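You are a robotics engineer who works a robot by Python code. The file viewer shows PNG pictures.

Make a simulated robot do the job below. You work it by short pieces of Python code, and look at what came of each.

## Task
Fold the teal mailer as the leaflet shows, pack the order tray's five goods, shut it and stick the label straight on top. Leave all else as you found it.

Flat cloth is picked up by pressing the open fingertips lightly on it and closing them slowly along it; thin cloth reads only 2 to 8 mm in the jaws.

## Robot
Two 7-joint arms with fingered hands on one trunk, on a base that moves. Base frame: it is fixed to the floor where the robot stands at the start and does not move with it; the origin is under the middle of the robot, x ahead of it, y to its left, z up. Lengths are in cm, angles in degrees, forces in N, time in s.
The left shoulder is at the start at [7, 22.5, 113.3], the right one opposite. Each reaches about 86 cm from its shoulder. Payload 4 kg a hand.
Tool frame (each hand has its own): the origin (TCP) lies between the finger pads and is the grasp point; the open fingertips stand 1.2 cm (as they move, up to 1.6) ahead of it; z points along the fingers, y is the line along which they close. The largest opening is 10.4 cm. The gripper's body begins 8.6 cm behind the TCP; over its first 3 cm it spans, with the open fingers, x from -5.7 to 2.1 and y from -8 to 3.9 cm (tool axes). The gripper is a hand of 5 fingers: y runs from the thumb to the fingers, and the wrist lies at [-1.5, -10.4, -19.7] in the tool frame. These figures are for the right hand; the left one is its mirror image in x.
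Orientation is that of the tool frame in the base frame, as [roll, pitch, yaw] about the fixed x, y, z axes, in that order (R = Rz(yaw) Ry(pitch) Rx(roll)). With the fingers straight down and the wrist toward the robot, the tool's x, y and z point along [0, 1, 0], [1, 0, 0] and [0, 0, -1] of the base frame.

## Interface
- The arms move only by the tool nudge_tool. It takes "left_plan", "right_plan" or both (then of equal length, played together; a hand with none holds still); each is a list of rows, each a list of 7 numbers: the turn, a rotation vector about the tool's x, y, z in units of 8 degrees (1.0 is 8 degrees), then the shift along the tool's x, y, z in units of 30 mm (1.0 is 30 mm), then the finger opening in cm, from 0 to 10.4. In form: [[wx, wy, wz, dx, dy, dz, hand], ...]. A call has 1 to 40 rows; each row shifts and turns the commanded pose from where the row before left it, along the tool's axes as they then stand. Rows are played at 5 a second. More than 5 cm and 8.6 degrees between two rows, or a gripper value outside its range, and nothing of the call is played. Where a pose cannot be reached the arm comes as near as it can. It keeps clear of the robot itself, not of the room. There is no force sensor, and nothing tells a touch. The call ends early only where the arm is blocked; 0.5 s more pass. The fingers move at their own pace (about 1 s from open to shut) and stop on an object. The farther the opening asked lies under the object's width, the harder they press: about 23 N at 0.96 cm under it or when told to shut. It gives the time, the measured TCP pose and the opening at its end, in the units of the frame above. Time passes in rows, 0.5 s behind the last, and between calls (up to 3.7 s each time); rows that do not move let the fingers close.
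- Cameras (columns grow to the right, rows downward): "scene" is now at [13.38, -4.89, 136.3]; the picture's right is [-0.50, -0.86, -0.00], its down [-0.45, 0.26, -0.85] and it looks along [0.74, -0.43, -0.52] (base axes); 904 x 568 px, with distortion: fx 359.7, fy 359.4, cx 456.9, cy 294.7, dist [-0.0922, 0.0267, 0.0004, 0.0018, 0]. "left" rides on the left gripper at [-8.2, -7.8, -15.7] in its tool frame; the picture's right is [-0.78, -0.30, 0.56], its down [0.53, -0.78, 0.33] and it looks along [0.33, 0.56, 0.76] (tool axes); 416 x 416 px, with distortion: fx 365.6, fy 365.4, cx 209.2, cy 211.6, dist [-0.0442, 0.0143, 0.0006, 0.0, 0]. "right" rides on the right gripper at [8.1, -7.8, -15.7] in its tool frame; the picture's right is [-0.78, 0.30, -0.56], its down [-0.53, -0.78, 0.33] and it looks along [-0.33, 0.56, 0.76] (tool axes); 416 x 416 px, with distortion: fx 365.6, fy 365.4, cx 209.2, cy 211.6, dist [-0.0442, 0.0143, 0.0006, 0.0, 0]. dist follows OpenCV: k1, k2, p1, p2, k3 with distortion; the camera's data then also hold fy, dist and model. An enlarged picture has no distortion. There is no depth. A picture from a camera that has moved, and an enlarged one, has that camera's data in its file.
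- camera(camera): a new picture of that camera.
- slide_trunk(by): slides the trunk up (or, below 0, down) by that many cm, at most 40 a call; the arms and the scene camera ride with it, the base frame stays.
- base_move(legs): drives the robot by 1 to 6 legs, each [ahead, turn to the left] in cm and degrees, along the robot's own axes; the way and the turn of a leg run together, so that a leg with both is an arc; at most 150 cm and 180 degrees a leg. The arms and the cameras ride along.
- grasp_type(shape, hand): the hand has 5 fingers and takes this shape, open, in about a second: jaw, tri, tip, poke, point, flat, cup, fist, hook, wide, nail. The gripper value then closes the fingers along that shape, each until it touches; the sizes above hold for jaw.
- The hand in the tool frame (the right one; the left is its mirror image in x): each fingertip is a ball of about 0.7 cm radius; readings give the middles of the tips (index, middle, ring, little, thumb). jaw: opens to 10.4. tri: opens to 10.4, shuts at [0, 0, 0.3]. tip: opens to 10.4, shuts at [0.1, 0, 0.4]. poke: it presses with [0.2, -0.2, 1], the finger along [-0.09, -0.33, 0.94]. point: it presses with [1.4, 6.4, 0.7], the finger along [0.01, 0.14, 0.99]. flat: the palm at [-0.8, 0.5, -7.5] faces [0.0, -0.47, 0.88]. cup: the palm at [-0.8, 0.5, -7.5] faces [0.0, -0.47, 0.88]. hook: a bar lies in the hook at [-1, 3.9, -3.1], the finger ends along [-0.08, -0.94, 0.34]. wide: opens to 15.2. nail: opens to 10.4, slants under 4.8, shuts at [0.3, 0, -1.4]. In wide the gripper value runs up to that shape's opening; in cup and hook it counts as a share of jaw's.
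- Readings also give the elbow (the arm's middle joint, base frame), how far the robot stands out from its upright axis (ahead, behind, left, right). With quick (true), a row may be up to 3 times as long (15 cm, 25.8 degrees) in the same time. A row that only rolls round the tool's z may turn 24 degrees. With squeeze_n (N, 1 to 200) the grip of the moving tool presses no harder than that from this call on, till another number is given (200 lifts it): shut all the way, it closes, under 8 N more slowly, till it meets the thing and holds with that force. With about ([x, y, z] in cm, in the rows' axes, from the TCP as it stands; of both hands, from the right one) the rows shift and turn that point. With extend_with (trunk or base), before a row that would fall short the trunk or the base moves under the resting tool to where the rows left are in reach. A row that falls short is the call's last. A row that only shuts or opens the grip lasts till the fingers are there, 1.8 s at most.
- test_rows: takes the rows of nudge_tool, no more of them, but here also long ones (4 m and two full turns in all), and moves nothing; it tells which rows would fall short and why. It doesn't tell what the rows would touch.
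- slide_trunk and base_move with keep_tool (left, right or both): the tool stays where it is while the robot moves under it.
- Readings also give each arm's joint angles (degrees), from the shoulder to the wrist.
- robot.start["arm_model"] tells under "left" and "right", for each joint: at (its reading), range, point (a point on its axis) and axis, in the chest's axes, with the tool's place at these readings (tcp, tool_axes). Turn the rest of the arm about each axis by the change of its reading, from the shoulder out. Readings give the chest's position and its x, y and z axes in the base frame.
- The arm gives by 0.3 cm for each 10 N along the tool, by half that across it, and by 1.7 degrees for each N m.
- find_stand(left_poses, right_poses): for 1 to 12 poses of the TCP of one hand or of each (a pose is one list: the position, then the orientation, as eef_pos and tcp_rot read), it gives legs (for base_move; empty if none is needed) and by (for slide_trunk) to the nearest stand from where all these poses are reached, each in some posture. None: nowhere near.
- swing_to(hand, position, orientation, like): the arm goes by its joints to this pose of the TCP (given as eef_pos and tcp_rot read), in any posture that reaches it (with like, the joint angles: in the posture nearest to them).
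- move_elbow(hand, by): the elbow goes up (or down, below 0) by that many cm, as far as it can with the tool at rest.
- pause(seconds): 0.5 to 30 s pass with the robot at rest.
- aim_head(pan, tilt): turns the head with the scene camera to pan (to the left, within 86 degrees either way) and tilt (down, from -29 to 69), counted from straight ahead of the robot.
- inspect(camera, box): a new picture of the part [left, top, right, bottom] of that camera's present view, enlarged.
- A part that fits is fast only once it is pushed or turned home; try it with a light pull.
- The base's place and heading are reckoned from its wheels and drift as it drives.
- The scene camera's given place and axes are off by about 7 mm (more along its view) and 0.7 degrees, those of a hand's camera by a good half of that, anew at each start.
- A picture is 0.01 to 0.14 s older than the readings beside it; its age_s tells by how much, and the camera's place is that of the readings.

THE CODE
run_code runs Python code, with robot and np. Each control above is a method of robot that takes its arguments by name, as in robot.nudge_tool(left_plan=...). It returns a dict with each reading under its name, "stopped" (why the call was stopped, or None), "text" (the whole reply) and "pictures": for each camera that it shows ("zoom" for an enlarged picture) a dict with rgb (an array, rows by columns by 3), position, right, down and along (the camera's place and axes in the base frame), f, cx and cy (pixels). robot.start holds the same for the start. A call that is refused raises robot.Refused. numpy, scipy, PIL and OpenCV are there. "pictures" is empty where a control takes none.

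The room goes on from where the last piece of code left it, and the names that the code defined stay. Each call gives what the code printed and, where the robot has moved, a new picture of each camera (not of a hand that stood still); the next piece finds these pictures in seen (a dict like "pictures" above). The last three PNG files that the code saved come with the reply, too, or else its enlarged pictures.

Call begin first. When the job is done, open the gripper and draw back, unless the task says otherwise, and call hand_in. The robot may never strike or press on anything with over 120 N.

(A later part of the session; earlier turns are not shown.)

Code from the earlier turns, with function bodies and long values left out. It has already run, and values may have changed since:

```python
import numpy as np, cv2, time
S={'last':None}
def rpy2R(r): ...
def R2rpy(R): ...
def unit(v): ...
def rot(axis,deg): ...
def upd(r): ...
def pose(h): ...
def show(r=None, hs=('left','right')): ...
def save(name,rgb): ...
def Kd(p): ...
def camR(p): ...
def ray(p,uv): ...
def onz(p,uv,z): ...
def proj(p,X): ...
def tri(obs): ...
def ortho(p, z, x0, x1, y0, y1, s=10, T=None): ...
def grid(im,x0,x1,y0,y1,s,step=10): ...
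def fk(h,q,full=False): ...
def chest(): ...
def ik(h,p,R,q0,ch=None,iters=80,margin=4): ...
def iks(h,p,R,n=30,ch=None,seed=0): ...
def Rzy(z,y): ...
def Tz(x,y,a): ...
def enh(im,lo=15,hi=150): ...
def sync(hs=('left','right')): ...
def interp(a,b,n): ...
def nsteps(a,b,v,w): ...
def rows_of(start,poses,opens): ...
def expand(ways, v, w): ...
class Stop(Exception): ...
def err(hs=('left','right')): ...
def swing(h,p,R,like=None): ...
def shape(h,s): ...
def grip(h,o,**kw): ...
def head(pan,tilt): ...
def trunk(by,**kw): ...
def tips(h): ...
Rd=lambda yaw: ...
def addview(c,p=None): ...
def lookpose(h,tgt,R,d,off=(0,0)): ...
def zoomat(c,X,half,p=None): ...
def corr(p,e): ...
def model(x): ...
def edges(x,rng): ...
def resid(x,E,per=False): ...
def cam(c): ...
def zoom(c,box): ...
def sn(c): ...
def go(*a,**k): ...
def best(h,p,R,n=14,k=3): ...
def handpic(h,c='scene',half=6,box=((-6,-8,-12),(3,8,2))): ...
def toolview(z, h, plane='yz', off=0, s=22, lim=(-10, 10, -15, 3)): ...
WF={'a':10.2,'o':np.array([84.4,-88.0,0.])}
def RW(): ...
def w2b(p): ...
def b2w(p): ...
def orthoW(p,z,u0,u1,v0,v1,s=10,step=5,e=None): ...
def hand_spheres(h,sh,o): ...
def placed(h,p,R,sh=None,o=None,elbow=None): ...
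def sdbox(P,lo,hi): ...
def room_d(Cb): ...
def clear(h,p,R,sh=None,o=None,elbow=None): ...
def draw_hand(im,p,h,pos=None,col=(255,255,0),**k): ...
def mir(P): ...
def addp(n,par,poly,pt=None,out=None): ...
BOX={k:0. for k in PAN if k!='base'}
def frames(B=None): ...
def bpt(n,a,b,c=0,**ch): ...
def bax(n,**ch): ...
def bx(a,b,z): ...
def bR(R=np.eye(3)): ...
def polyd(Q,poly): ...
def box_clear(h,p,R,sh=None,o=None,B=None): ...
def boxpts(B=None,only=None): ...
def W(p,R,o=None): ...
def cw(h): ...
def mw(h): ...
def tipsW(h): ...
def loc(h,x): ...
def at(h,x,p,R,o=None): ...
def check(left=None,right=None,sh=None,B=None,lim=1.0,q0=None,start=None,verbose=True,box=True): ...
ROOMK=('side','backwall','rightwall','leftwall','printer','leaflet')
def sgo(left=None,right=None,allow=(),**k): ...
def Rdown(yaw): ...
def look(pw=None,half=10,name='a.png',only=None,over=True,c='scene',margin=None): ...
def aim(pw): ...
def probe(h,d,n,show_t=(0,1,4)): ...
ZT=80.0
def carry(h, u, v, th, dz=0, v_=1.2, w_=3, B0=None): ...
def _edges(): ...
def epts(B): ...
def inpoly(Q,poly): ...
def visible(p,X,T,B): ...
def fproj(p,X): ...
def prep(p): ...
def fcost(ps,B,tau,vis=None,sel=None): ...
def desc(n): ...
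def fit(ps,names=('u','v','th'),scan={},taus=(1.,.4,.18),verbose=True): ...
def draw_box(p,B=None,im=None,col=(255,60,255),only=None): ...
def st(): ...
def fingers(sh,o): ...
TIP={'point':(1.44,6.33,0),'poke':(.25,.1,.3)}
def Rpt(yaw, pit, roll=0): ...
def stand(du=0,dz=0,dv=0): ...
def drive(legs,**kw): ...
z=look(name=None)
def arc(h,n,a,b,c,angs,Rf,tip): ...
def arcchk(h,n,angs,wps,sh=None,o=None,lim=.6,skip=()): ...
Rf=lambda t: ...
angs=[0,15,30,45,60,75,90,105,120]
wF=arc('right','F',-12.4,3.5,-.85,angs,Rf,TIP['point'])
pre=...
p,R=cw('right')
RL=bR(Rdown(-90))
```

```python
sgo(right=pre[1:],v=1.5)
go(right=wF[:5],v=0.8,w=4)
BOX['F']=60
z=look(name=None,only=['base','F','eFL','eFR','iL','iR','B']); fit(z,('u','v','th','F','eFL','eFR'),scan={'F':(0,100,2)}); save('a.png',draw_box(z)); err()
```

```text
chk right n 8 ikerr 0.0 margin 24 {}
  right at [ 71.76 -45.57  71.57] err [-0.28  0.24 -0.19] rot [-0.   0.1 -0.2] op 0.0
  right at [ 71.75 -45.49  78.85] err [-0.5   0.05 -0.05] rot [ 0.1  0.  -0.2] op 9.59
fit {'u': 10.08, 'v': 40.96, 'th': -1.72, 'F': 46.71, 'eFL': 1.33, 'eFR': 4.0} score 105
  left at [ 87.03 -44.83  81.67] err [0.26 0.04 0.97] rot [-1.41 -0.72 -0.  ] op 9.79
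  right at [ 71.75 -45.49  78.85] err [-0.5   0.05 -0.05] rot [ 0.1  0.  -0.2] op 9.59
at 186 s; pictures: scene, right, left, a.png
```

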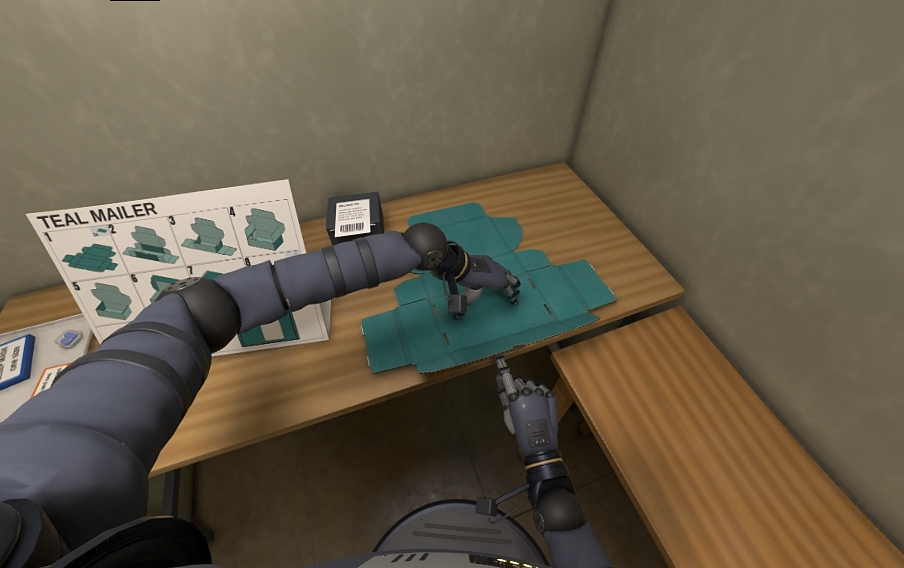

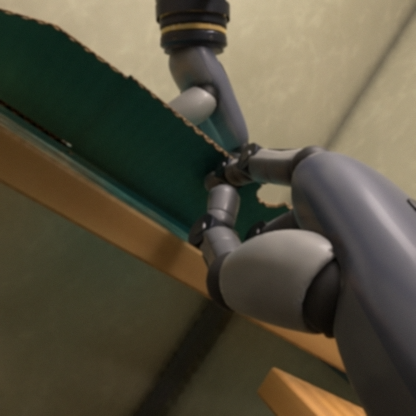

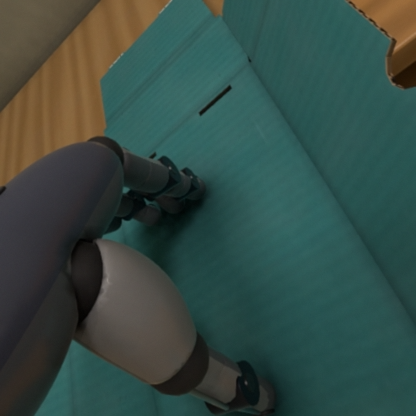

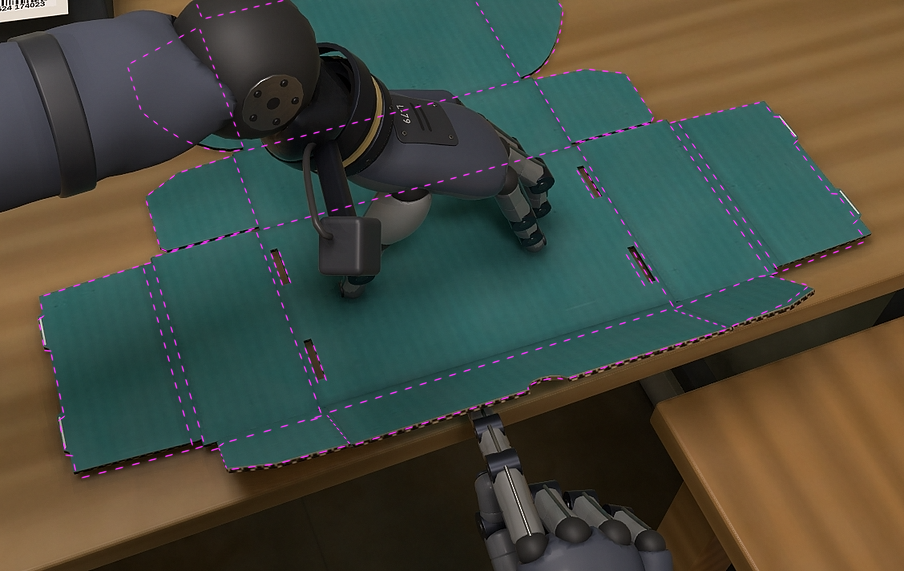

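```python
print(S['last']['right_fingertips'],S['last']['left_fingertips'])
NEAR=['base','F','eFL','eFR','iL','iR','B']
go(right=wF[5:8],v=0.8,w=4); print(S['last']['right_fingertips'])
z=look(name=None,only=NEAR); fit(z,('u','v','th','F','eFL','eFR','ry','z'),scan={'F':(40,130,2)}); save('a.png',draw_box(z)); err()
go(right=wF[6:1:-1],v=1.2,w=5)
z=look(name=None,only=NEAR); BOX.update(ry=0,z=0); fit(z,('u','v','th','F','eFL','eFR'),scan={'F':(0,130,2)}); save('b.png',draw_box(z)); err()
```

```text
[[1.29, 6.22, 0.04], [-1.0, -0.74, -5.76], [-2.53, -0.95, -6.3], [-3.73, -0.99, -6.65], [1.88, 3.1, -2.64]] [[-0.55, 5.75, 0.3], [1.15, 6.06, 0.42], [2.75, 5.86, 0.0], [4.26, 5.68, -1.91], [0.07, -5.9, 0.11]]
  right at [ 74.51 -44.69  81.58] err [-0.33  0.25  0.31] rot [ 0.11 -0.35  0.3 ] op 0.01
[[1.41, 6.56, -0.15], [-1.0, -0.74, -5.76], [-2.53, -0.95, -6.3], [-3.73, -0.99, -6.65], [1.88, 3.1, -2.64]]
fit {'u': 11.1, 'v': 41.47, 'th': -6.83, 'F': 84.83, 'eFL': -2.51, 'eFR': -7.75, 'ry': 0.06, 'z': -0.06} score 158
  left at [ 87.01 -44.97  81.33] err [ 0.24 -0.1   0.63] rot [-1.31 -0.71  0.3 ] op 10.28
  right at [ 74.51 -44.69  81.58] err [-0.33  0.25  0.31] rot [ 0.11 -0.35  0.3 ] op 0.01
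  right at [ 71.8  -45.72  75.93] err [-0.06  0.06 -0.07] rot [0.3 0.  0. ] op 9.59
fit {'u': 11.11, 'v': 41.47, 'th': -6.86, 'F': 50.64, 'eFL': 0.4, 'eFR': 0.07} score 152
  left at [ 86.86 -44.8   81.32] err [0.09 0.07 0.62] rot [-1.11 -0.68  0.3 ] op 9.87
  right at [ 71.8  -45.72  75.93] err [-0.06  0.06 -0.07] rot [0.3 0.  0. ] op 9.59
at 192 s; pictures: scene, right, left, a.png, b.png
```

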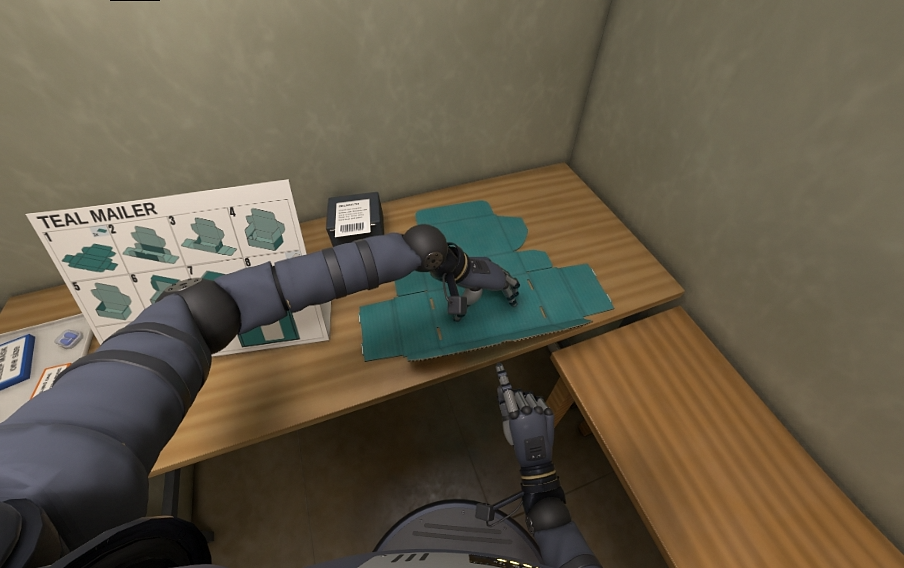

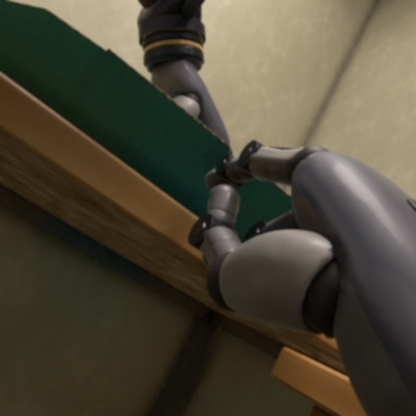

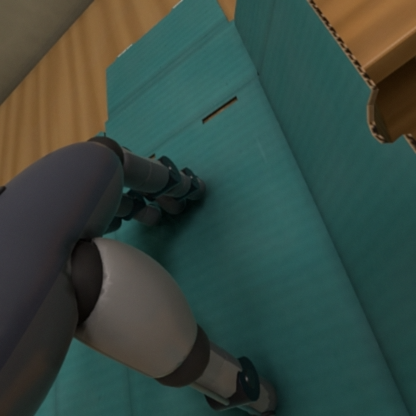

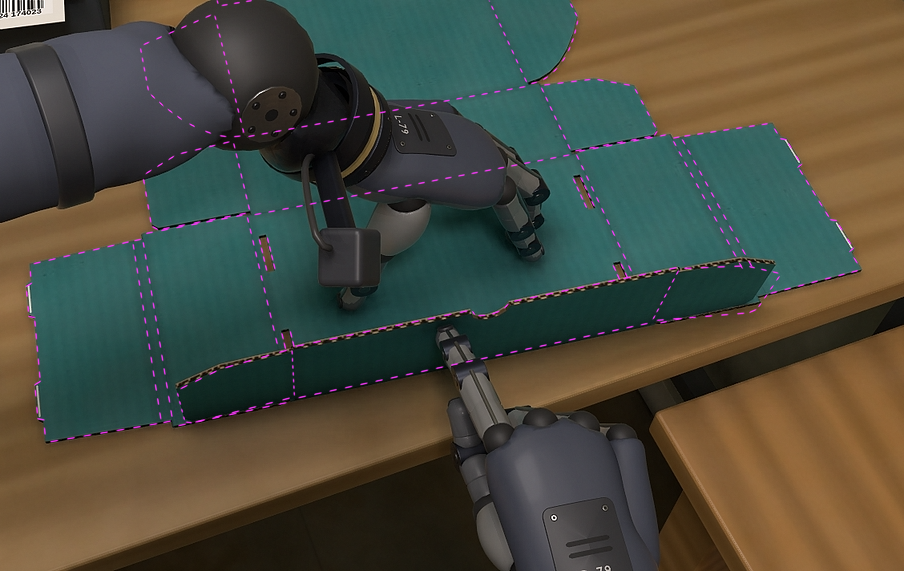

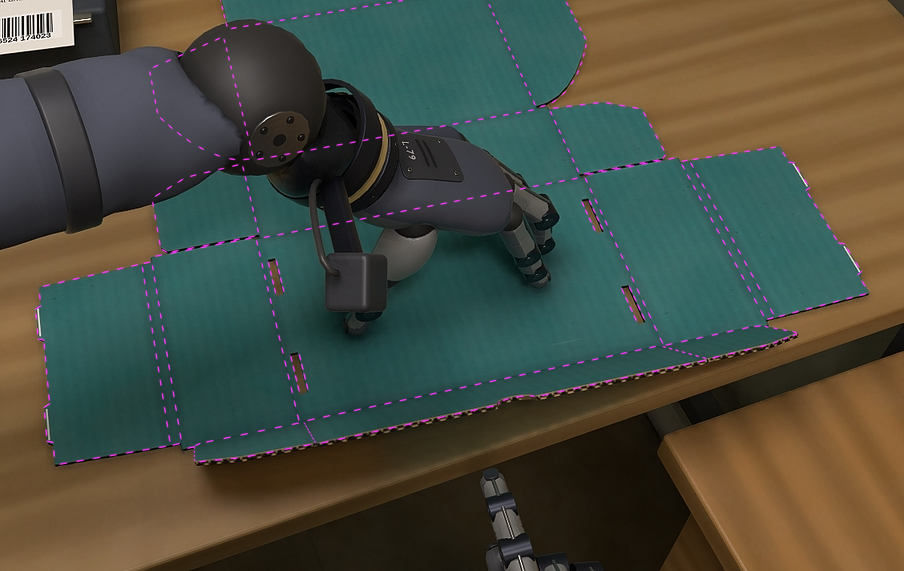

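```python
def hold(h,a,b,yaw,press=.9,tilt=2.,o=10.4,lift=2.5,z0=1.4,first=True):
    R=bR(Rdown(yaw))@rot([1,0,0],-tilt)
    p,R0=cw(h); wp=[W(p+[0,0,lift],R0)] if first else []
    go(**{h:wp+[at(h,(0,0,0),bx(a,b,z0+lift-.8),R,o),at(h,(0,0,0),bx(a,b,z0+.3),R)]},quiet=True,v=2.5)
    go(**{h:at(h,(0,0,0),bx(a,b,z0-press),R)},v=.5); print('  tipz',tipsW(h)[:,2])
print((RL@rot([1,0,0],-2))@np.array([0,-6,0]))
hold('left',0.4,0,-90,press=1.0)
Rf=lambda t: bR(Rpt(0,np.interp(t,[0,30,90,130],[15,20,45,58])))
angs=[45,60,75,90,105,118,130]
wF=arc('right','F',-12.5,-2.4,-.85,angs,Rf,TIP['point'])
arcchk('right','F',angs,wF,lim=1.0)
print({k:v for k,v in box_clear('left',*pose('left'),B=dict(BOX,F=128)).items() if v[0]<1})
check(right=wF)
```

```text
[ 0.15  5.99 -0.21]
  left at [ 88.13 -45.45  81.21] err [ 0.02 -0.11  0.81] rot [-0.18 -0.41  0.16] op 9.81
  tipz [81.13 80.96 81.45 83.37 80.87]
   45 {'F': (0.2, 'indextip')}
   60 {'F': (0.2, 'indextip')}
   75 {'F': (0.1, 'indextip')}
   90 {'F': (0.1, 'indextip')}
   105 {'F': (0.1, 'indextip')}
   118 {'F': (0.1, 'indextip')}
   130 {'F': (0.1, 'indextip')}
{'base': (-0.15824961095762208, 'thumbtip')}
 chk right n 9 ikerr 0.0 margin 27 {'F': (-0.7, 'thumb2', 7)}
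at 194 s; pictures: scene, left
```

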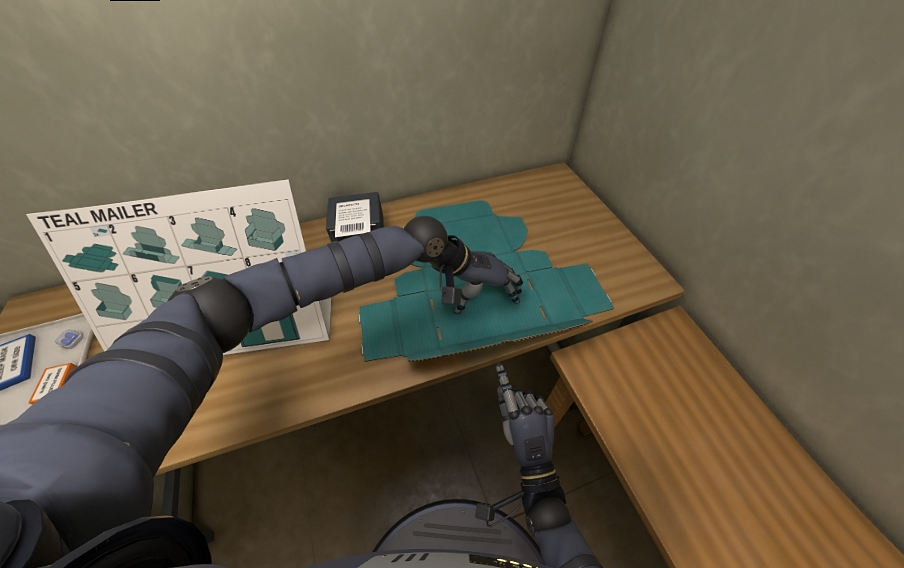

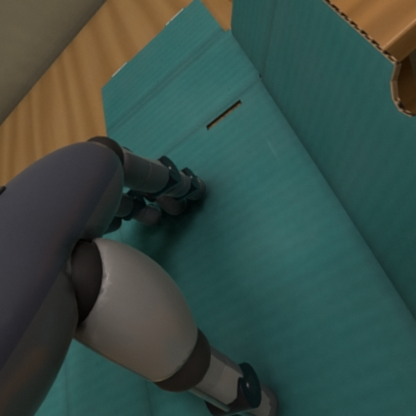

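```python
go(right=wF,v=0.8,w=4); print(S['last']['right_fingertips'][0])
z=look(name=None,only=NEAR); fit(z,('u','v','th','F','eFL','eFR'),scan={'F':(80,150,2)}); save('a.png',draw_box(z)); err()
go(right=wF[5:1:-1],v=1.2,w=5)
z=look(name=None,only=NEAR); fit(z,('u','v','th','F','eFL','eFR'),scan={'F':(40,130,2)}); save('b.png',draw_box(z)); err()
```

```text
right at [ 78.06 -49.68  81.67] err [-0.43  0.04  0.25] rot [ 0.12 -0.39 -0.34] op 9.59
[1.41, 6.33, -0.05]
fit {'u': 11.56, 'v': 41.2, 'th': -4.74, 'F': 120.99, 'eFL': 0.76, 'eFR': -0.62} score 171
  left at [ 88.26 -45.48  81.29] err [ 0.15 -0.14  0.89] rot [ 0.03 -0.5  -0.14] op 9.77
  right at [ 78.06 -49.68  81.67] err [-0.43  0.04  0.25] rot [ 0.12 -0.39 -0.34] op 9.59
  right at [ 74.63 -49.9   80.05] err [-0.16  0.04 -0.1 ] rot [ 0.19  0.26 -0.14] op 0.01
fit {'u': 11.55, 'v': 41.21, 'th': -4.75, 'F': 84.6, 'eFL': -1.05, 'eFR': -1.31} score 179
  left at [ 88.31 -45.51  81.27] err [ 0.2  -0.17  0.87] rot [ 0.23 -0.59 -0.54] op 9.57
  right at [ 74.63 -49.9   80.05] err [-0.16  0.04 -0.1 ] rot [ 0.19  0.26 -0.14] op 0.01
at 202 s; pictures: scene, right, left, a.png, b.png
```

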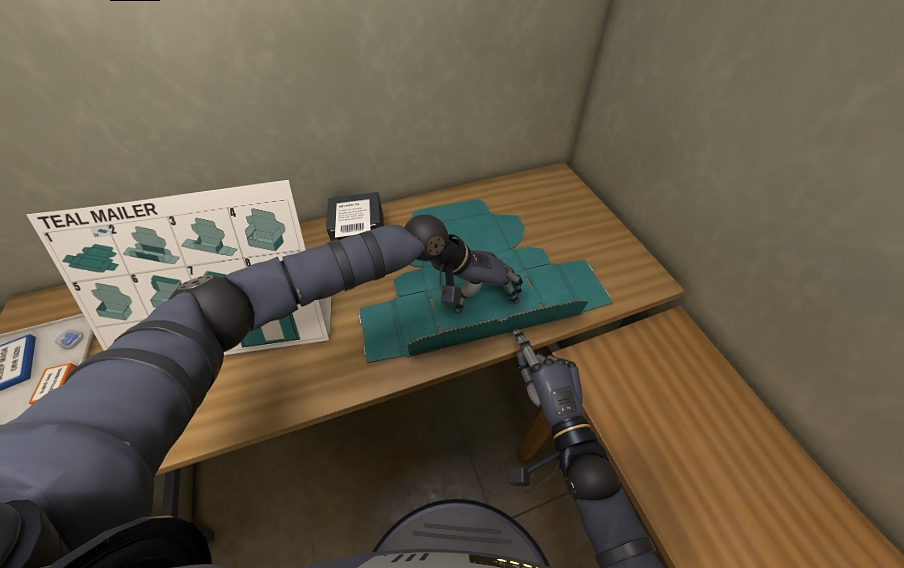

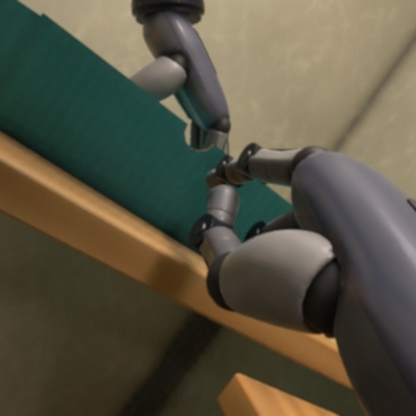

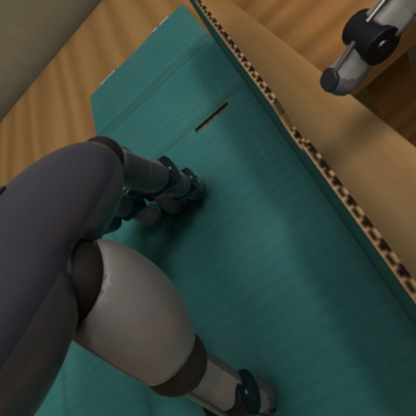

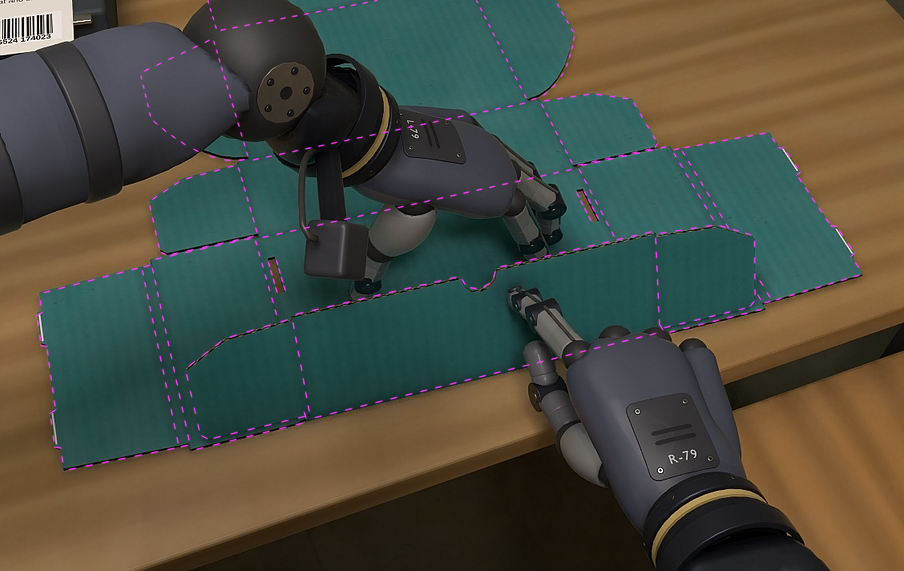

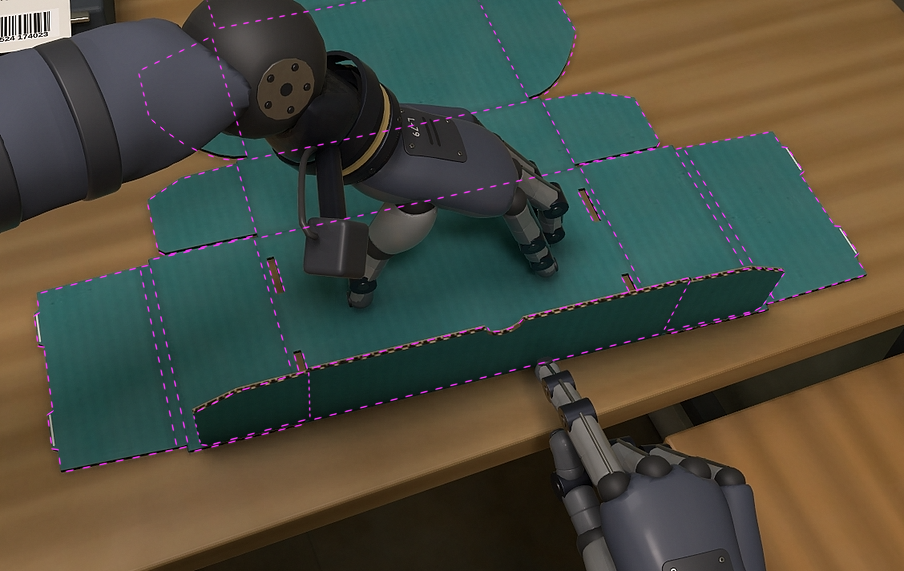

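```python
angs=[80,95,110,120,129]
wF=arc('right','F',-12.5,-2.0,-.85,angs,Rf,TIP['point'])
go(right=wF,v=0.8,w=4)
z=look(name=None,only=NEAR); fit(z,('u','v','th','F'),scan={'F':(80,150,2)})
go(right=wF[3::-1],v=1.2,w=5)
go(right=at('right',TIP['point'],bx(-15,-5,9),Rf(100)))
z=look(name=None,only=NEAR); fit(z,('u','v','th','F','eFL','eFR'),scan={'F':(40,130,2)}); save('b.png',draw_box(z)); err()
```

```text
right at [ 78.69 -49.81  81.54] err [-0.34  0.04  0.1 ] rot [ 0.16 -0.66 -0.25] op 9.61
fit {'u': 11.55, 'v': 41.19, 'th': -4.72, 'F': 125.98} score 168
  right at [ 75.47 -50.19  80.44] err [-0.21 -0.02 -0.04] rot [-0.2  -0.05  0.05] op 9.61
  right at [ 68.99 -53.81  84.47] err [-0.13  0.03 -0.2 ] rot [ 0.12 -0.24  0.02] op 9.61
fit {'u': 11.54, 'v': 41.2, 'th': -4.74, 'F': 90.76, 'eFL': -1.51, 'eFR': -1.6} score 177
  left at [ 88.25 -45.5   81.28] err [ 0.14 -0.16  0.88] rot [ 0.22 -0.29 -0.14] op 9.43
  right at [ 68.99 -53.81  84.47] err [-0.13  0.03 -0.2 ] rot [ 0.12 -0.24  0.02] op 9.61
at 211 s; pictures: scene, right, b.png
```

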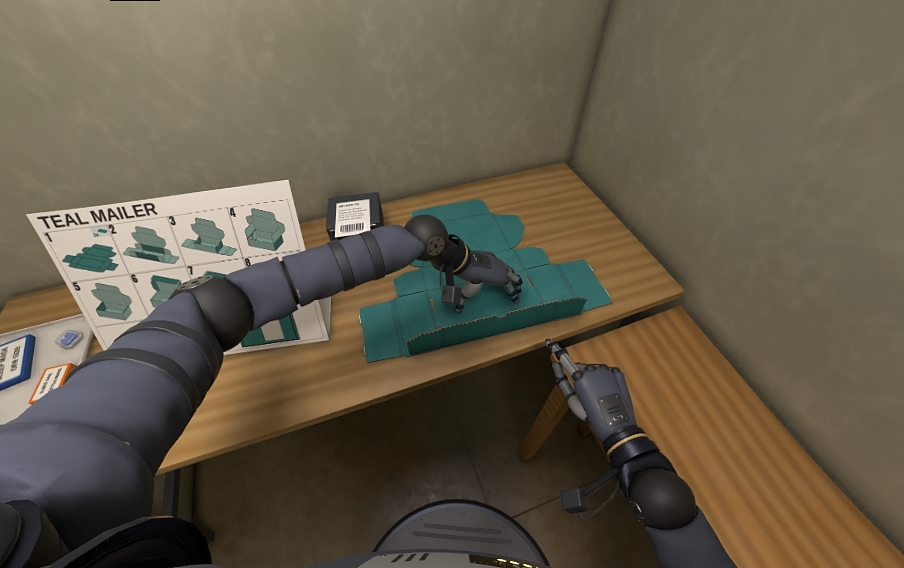

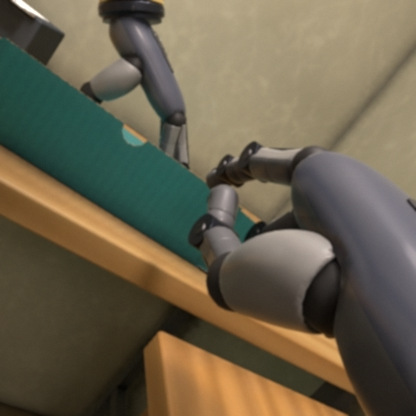

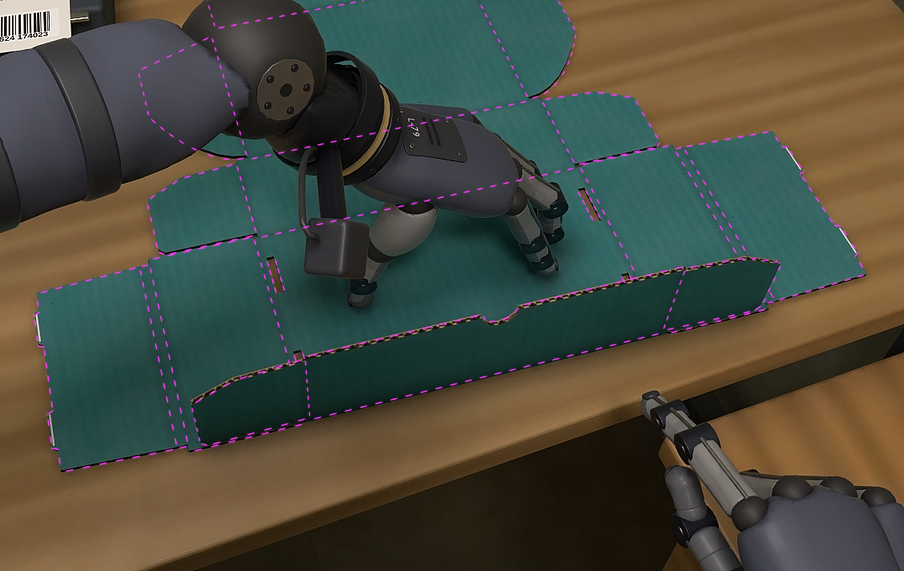

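```python
def reach(h,w,ch=None,n=8,k=2):
    s=iks(h,w[0],w[1],n=n,ch=ch); return [(round(o[0]),o[1].round().astype(int).tolist(),b2w(o[2]).round().astype(int).tolist()) for o in s[:k]]
def tilted(B,psi):
    # tilt about the front crease
    B=dict(B); d=rot([0,0,1],B['th'])@np.array([6.92*(np.cos(np.radians(psi))-1),0,0]); B.update(u=B['u']+d[0],v=B['v']+d[1],z=6.92*np.sin(np.radians(psi)),ry=-psi); return B
def Rscoop(B,lidang,yaw):
    Q=rot([0,0,1],B['th'])@rot([0,1,0],-lidang)@rot([0,0,1],-yaw)
    return Q@Rzy([0,1,0],[0,0,-1])
for u,v,th in ((10,42,-12),(9,45,-25)):
  B0=dict(BOX,u=u,v=v,th=th); Bt=tilted(B0,25)
  for du in (0,8):
    for yaw in (0,25):
        w=at('right',(0,2,0),bpt('wR',22.5,-11.5,-1,**Bt),Rscoop(B0,35,yaw))
        w2=at('right',(0,2,0),bpt('wR',22.5,-11.5,-1,**dict(B0,B=98,lid=-22)),Rscoop(B0,70,yaw))
        print(u,v,th,du,yaw,reach('right',w,stand(du,-5),k=1),reach('right',w2,stand(du,-5),k=1),{k:(round(x[0],1),x[1]) for k,x in clear('right',w[0],w[1],'jaw',4).items() if x[0]<4})
```

```text
10 42 -12 0 0 [] [(27, [38, 24, -16, 69, -80, 66, -145], [-28, 23, 93])] {}
10 42 -12 0 25 [(35, [59, 20, -50, 37, 124, -52, 61], [-20, 23, 101])] [(23, [29, 21, -15, 69, -59, 53, -149], [-31, 26, 90])] {}
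10 42 -12 8 0 [(41, [71, 31, -80, 43, -39, 65, -130], [-14, 18, 107])] [(32, [24, 29, -8, 87, -80, 68, -140], [-28, 23, 91])] {}
10 42 -12 8 25 [(58, [46, 35, -45, 67, -61, 47, -107], [-22, 18, 98])] [(27, [14, 27, -9, 86, -59, 53, -145], [-31, 26, 88])] {}
9 45 -25 0 0 [(51, [73, 34, -86, 53, -37, 47, -120], [-23, 17, 108])] [(49, [29, 43, -34, 95, 105, -32, 51], [-38, 18, 95])] {}
9 45 -25 0 25 [(60, [49, 37, -55, 73, -67, 26, -93], [-30, 17, 99])] [(40, [43, 51, -72, 93, 49, 24, 132], [-37, 14, 100])] {}
9 45 -25 8 0 [(58, [46, 41, -42, 76, -75, 57, -102], [-24, 16, 99])] [(36, [8, 40, -10, 108, -84, 43, -126], [-37, 22, 91])] {}
9 45 -25 8 25 [(53, [56, 54, -78, 91, -31, 12, -115], [-28, 13, 105])] [(39, [31, 62, -66, 105, 51, 27, 126], [-36, 14, 102])] {}
at 211 s; pictures: none, as the robot has not moved
```

```python
shape('right','jaw'); grip('right',5)
B0=dict(BOX,u=11,v=43,th=-25); Bt=tilted(B0,25)
Rs=Rscoop(B0,45,20)
wait=at('right',(0,2,10),bpt('wR',22.5,-11.5,-1,**Bt)+[0,0,3],Rs)
p,R=cw('right')
wp=[W(p+[2,-8,10],R),wait]
check(right=wp); sgo(right=wp,verbose=False); show(hs=['right'])
p,R=cw('left'); Rp=bR(Rdown(0))
sgo(left=[W(p+[0,0,10],R),at('left',(0,0,0),bx(-6.9,-1.5,11),Rp,5),at('left',(0,0,0),bx(-6.9,-1.5,3.0),Rp,5)],allow=('table',)); show(hs=['left'])
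```

```text
right jaw open 9.57 tips [[0.6, 5.87, 0.26], [-1.12, 5.47, 0.52], [-2.82, 5.53, 0.21], [-4.31, 4.71, -1.32], [0.22, -5.23, 0.24]]
right open 4.95 tips [[0.66, 3.21, 0.35], [-1.08, 3.18, 0.39], [-2.72, 3.27, -0.01], [-4.21, 3.45, -1.26], [0.02, -3.16, 0.36]]
 chk right n 24 ikerr 0.0 margin 7 {'rightwall': (0.2, 'camera', 23)}
Traceback (most recent call last):
  File "code45", line 8, in <module>
    check(right=wp); sgo(right=wp,verbose=False); show(hs=['right'])
                     ~~~^^^^^^^^^^^^^^^^^^^^^^^^
Stop: room: right rightwall (0.2, 'camera', 23)
at 215 s; pictures: scene, right
```

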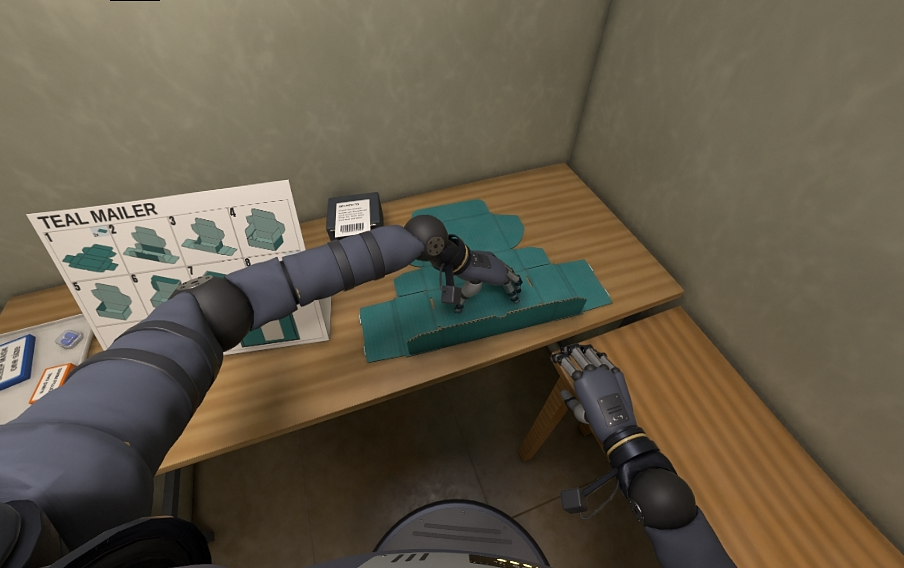

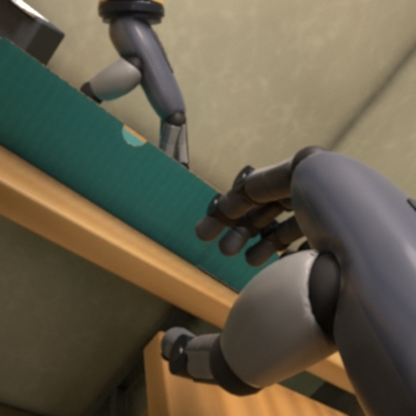

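```python
B0=dict(BOX,u=11,v=44,th=-20); Bt=tilted(B0,25)
Rs=Rscoop(B0,45,32)
wait=at('right',(0,2,9),bpt('wR',22.5,-11.5,-1,**Bt)+[0,0,3],Rs)
print(clear('right',wait[0],wait[1]), reach('right',wait))
p,R=cw('right')
wp=[W(p+[4,-6,10],R),wait]
sgo(right=wp); show(hs=['right'])
p,R=cw('left'); Rp=bR(Rdown(0))
sgo(left=[W(p+[0,0,10],R),at('left',(0,0,0),bx(-6.9,-1.5,11),Rp,5),at('left',(0,0,0),bx(-6.9,-1.5,3.0),Rp,5)],allow=('table',)); show(hs=['left'])
```

```text
{'table': (3.911105487742469, 'palm'), 'side': (11.394047366461567, 'wrist'), 'backwall': (28.886105577585237, 'indextip'), 'rightwall': (3.7392371981876744, 'camera'), 'leftwall': (122.27906669773695, 'littletip'), 'printer': (37.938337110314556, 'ringtip'), 'leaflet': (48.909839783994954, 'ringtip')} [(37, [38, 28, -34, 53, -48, 41, -135], [-30, 22, 99]), (28, [43, 33, -51, 53, -27, 36, -144], [-30, 20, 101])]
 chk right n 25 ikerr 0.0 margin 7 {}
Traceback (most recent call last):
  File "code46", line 8, in <module>
    sgo(right=wp); show(hs=['right'])
    ~~~^^^^^^^^^^
KeyError: 'leftwall'
at 215 s; pictures: none, as the robot has not moved
```

```python
def sgo(left=None,right=None,allow=(),**k):
    res=check(left,right,verbose=k.pop('verbose',True))
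    for h,m in res.items():
        for n in ROOMK+('table',):
            if n not in allow and n in m and m[n][0]<(0.8 if n!='table' else -0.6): raise Stop('room: %s %s %s'%(h,n,m[n]))
    return go(left=left,right=right,**k)
sgo(right=wp); show(hs=['right'])
p,R=cw('left'); Rp=bR(Rdown(0))
sgo(left=[W(p+[0,0,10],R),at('left',(0,0,0),bx(-6.9,-1.5,11),Rp,5),at('left',(0,0,0),bx(-6.9,-1.5,3.0),Rp,5)],allow=('table',)); show(hs=['left'])
```

```text
chk right n 25 ikerr 0.0 margin 7 {}
  right at [ 98.76 -64.17  92.57] err [-0.2   0.13 -0.05] rot [ 0.38 -0.08  0.09] op 4.98
t 222.9 stopped: None base [34.95, -29.51, -14.6] chest [34.75, -29.42, 121.22]
  right [98.76, -64.17, 92.57] [-61.7, -36.6, -51.4] open 4.98 jaw q [32.6, 14.3, -1.9, 53.3, 97.0, -54.6, 53.8] elb [52.34, -65.55, 95.12]
 chk left n 21 ikerr 0.0 margin 5 {'table': (1.2, 'thumbtip', 0)}
  left at [ 81.49 -47.83  82.81] err [ 0.03 -0.12 -0.19] rot [-0.08 -0.21  0.04] op 5.07
t 227.7 stopped: None base [34.95, -29.51, -14.6] chest [34.76, -29.5, 121.23]
  left [81.49, -47.83, 82.81] [179.8, 0.1, 95.5] open 5.07 jaw q [53.2, 3.1, -82.1, 89.2, 16.1, -100.4, 97.3] elb [72.47, -16.36, 101.39]
at 228 s; pictures: scene, right, left
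```

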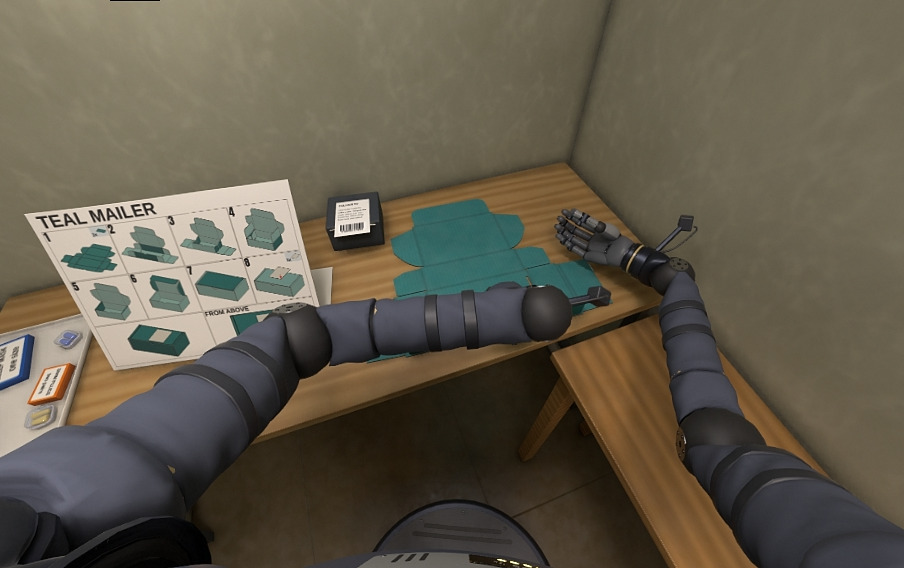

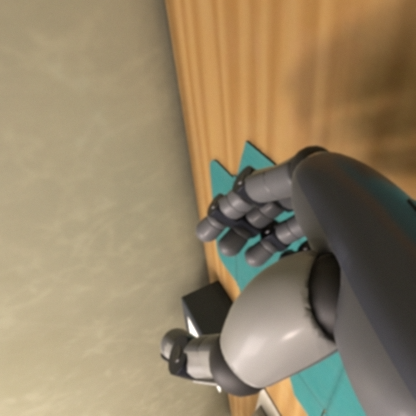

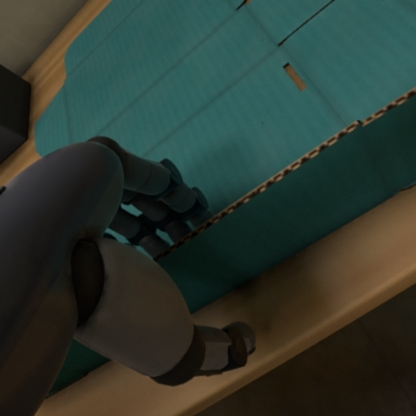

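```python
grip('left',0,squeeze_n=18)
print({k:(round(v[0],1),v[1]) for k,v in box_clear('right',*pose('right'),B=Bt).items() if v[0]<5})
BG=dict(BOX); GP=cw('left')
def carry2(B1,B0=None,G=None):
    # hand pose that goes rigidly with the floor from state B0 to state B1
    R0,t0=frames(B0 or BG)['base']; R1,t1=frames(B1)['base']; p,R=G or GP; Q=R1@R0.T
    return W(Q@(p-t0)+t1,Q@R)
sgo(left=[carry2(dict(BG,z=.2)),carry2(dict(B0,z=.2))],v=1,w=3,verbose=False); BOX.update(B0)
z=look(name=None); fit(z,('u','v','th'),taus=(2,1,.4,.18)); save('a.png',draw_box(z))
B0=dict(BOX); BG=dict(BOX,z=.2); GP=cw('left')
sgo(left=[carry2(dict(tilted(B0,t),z=tilted(B0,t)['z']+.1)) for t in (8,16,24,32)],v=1,w=3,verbose=False); show(hs=['left'])
BOX.update(tilted(B0,20))
z=look(name=None); save('b.png',draw_box(z))
```

```text
left open 0.03 tips [[-0.57, 0.32, 0.32], [1.07, 0.5, 0.28], [2.78, 0.42, -0.04], [4.29, 0.25, -1.16], [0.05, -0.88, 0.35]]
{'eBR': (3.5, 'little2'), 'iR': (1.2, 'palm'), 'wR': (1.9, 'middletip')}
  left at [ 80.06 -43.31  83.25] err [-0.04 -0.11  0.05] rot [-0.21 -0.06  0.2 ] op 0.03
fit {'u': 11.02, 'v': 44.53, 'th': -15.12} score 129
  left at [ 78.57 -42.99  82.66] err [ 0.    0.08 -0.02] rot [-0.06 -0.49  0.24] op 0.03
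t 234.8 stopped: None base [34.95, -29.51, -14.6] chest [34.79, -29.47, 121.34]
  left [78.57, -42.99, 82.66] [147.6, -2.6, 81.2] open 0.03 jaw q [48.6, 11.5, -103.6, 104.9, -21.8, -104.1, 100.9] elb [72.21, -10.62, 99.29]
at 235 s; pictures: scene, left, a.png, b.png
```

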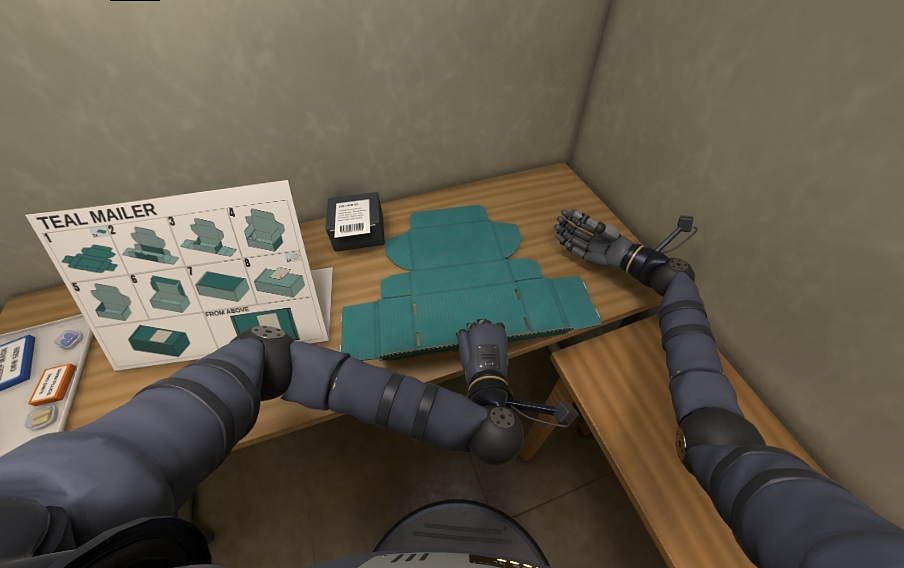

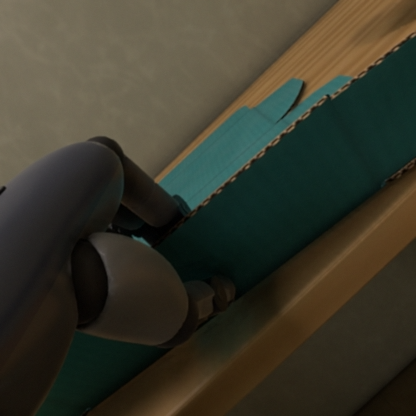

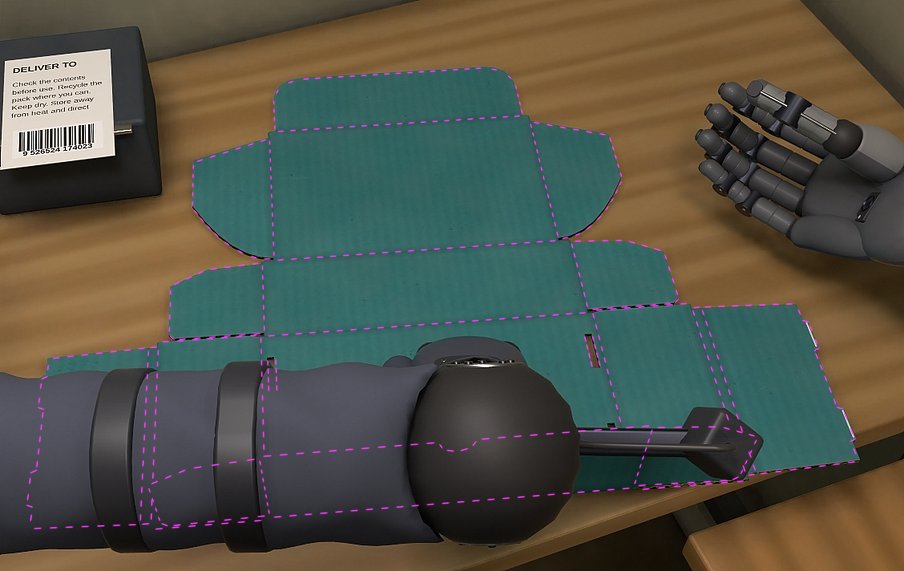

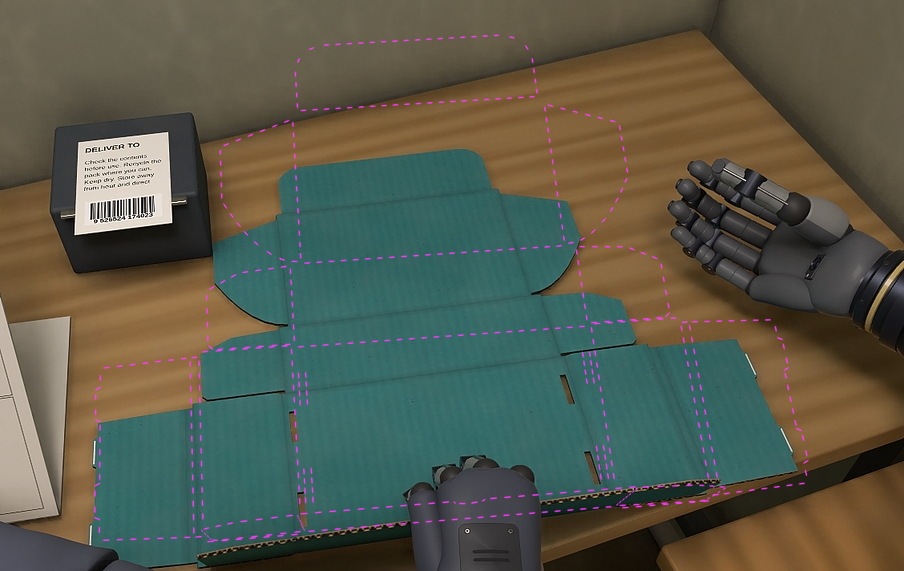

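```python
zl=cam('left'); zr=cam('right')
z=look(pw=[bx(-14,26,0),bx(-14,-26,0),bx(34,0,3)],name=None)
BOX.update(B0); BOX.update(tilted(dict(B0,th=-12,u=B0['u']-1,v=B0['v']+.8),8)); BOX.update(B=-6,F=65)
fit([z],('u','v','th','z','ry','rx','B','lid','F'),taus=(2,1,.5))
fit([z,zl],('u','v','th','z','ry','rx','B','lid','F','tuck'),scan={'F':(30,100,2)},taus=(.6,.3,.18))
save('a.png',draw_box(z)); save('b.png',draw_box(zl)); print(bpt('base',-6.95,0),bpt('lid',27,0),bpt('wR',22,-15), S['last']['left_fingertips'])
```

```text
fit {'u': 10.66, 'v': 45.53, 'th': -11.49, 'z': -0.12, 'ry': -3.64, 'rx': -0.97, 'B': -7.29, 'lid': 4.63, 'F': 74.14} score 155
fit {'u': 10.51, 'v': 45.5, 'th': -11.2, 'z': 0.28, 'ry': -2.45, 'rx': -0.76, 'B': -6.71, 'lid': 4.93, 'F': 72.3, 'tuck': -0.61} score 186
[ 3.74 46.83 80.08] [36.84 40.28 80.33] [29.06 26.61 80.47] [[-0.25, 0.58, 0.45], [1.06, 0.49, 0.37], [2.76, 0.28, -0.07], [4.2, 0.22, -1.17], [0.03, -0.72, 0.18]]
at 235 s; pictures: a.png, b.png
```

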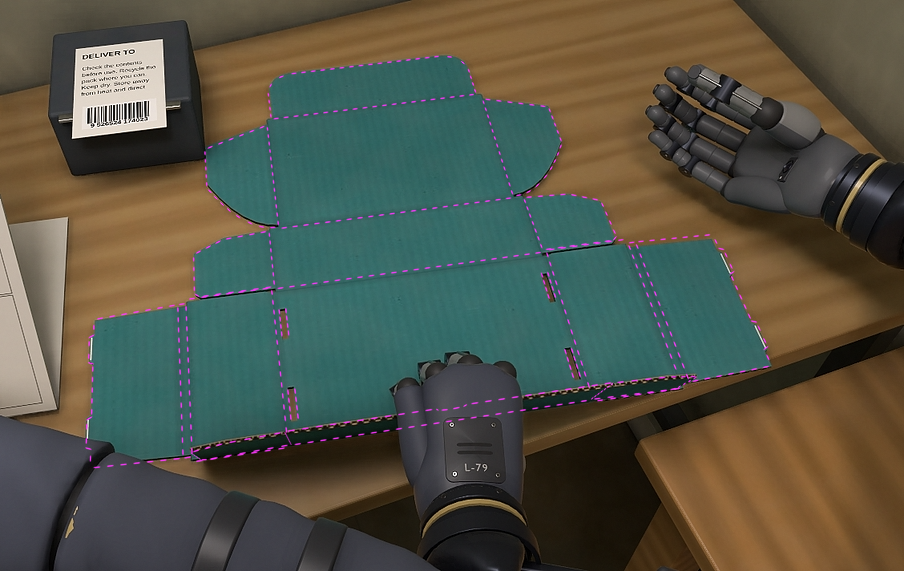

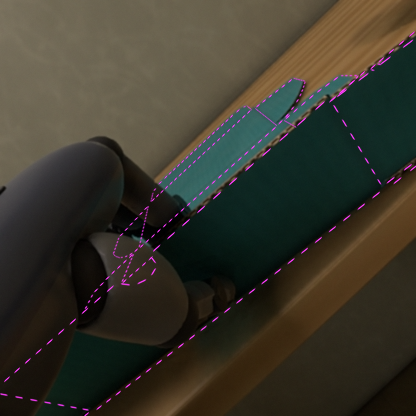

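```python
p,R=cw('left'); ax=bR()[:,1]
R2=rot([0,0,1],-6)@rot(ax,-8)@R
wp=[W(p+[0,0,4],rot(ax,-4)@R),W(p+[0,0,8],R2)]
go(left=wp,test=True)
go(left=wp,v=1,w=2); show(hs=['left'])
zl=cam('left'); z=look(pw=[bx(-14,26,5),bx(-14,-26,5),bx(34,0,10)],name=None)
BOX.update(z=8.5,ry=-5,B=-9,lid=-4,F=67,th=-17,v=45,u=10.3)
fit([z],('u','v','th','z','ry','rx','B','lid','F'),taus=(2,1,.5))
fit([z,zl],('u','v','th','z','ry','rx','B','lid','F','tuck','oL','oR'),scan={'F':(30,100,2)},taus=(.6,.3,.18))
save('a.png',draw_box(z)); print(bpt('base',-6.95,0),bpt('lid',27,0),bpt('wR',22,-15))
```

```text
every row is in reach
left fingertips at the last pose, as now bent (base frame): [[79.2, -43.5, 90.8], [79.5, -42.2, 90.8], [79.5, -40.5, 91.1], [79.0, -38.9, 92.0], [78.2, -42.8, 90.1]]
  left at [ 78.58 -43.1   90.66] err [ 0.01 -0.03 -0.02] rot [-0.16 -0.33  0.01] op 0.03
t 236.8 stopped: None base [34.95, -29.51, -14.6] chest [34.87, -29.45, 121.16]
  left [78.58, -43.1, 90.66] [139.8, -3.6, 75.4] open 0.03 jaw q [49.8, 15.1, -100.0, 116.5, -30.5, -105.2, 89.1] elb [72.71, -9.16, 99.93]
fit {'u': 10.79, 'v': 44.69, 'th': -16.01, 'z': 6.44, 'ry': 8.59, 'rx': -2.28, 'B': -5.11, 'lid': 2.98, 'F': 55.51} score 157
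fit {'u': 10.58, 'v': 44.68, 'th': -15.69, 'z': 6.82, 'ry': 9.12, 'rx': -2.03, 'B': -5.0, 'lid': 3.15, 'F': 54.21, 'tuck': -0.08, 'oL': 0.08, 'oR': -0.77} score 185
[ 4.02 46.57 88.02] [35.88 37.38 81.67] [27.15 24.38 83.15]
at 237 s; pictures: scene, left, a.png
```

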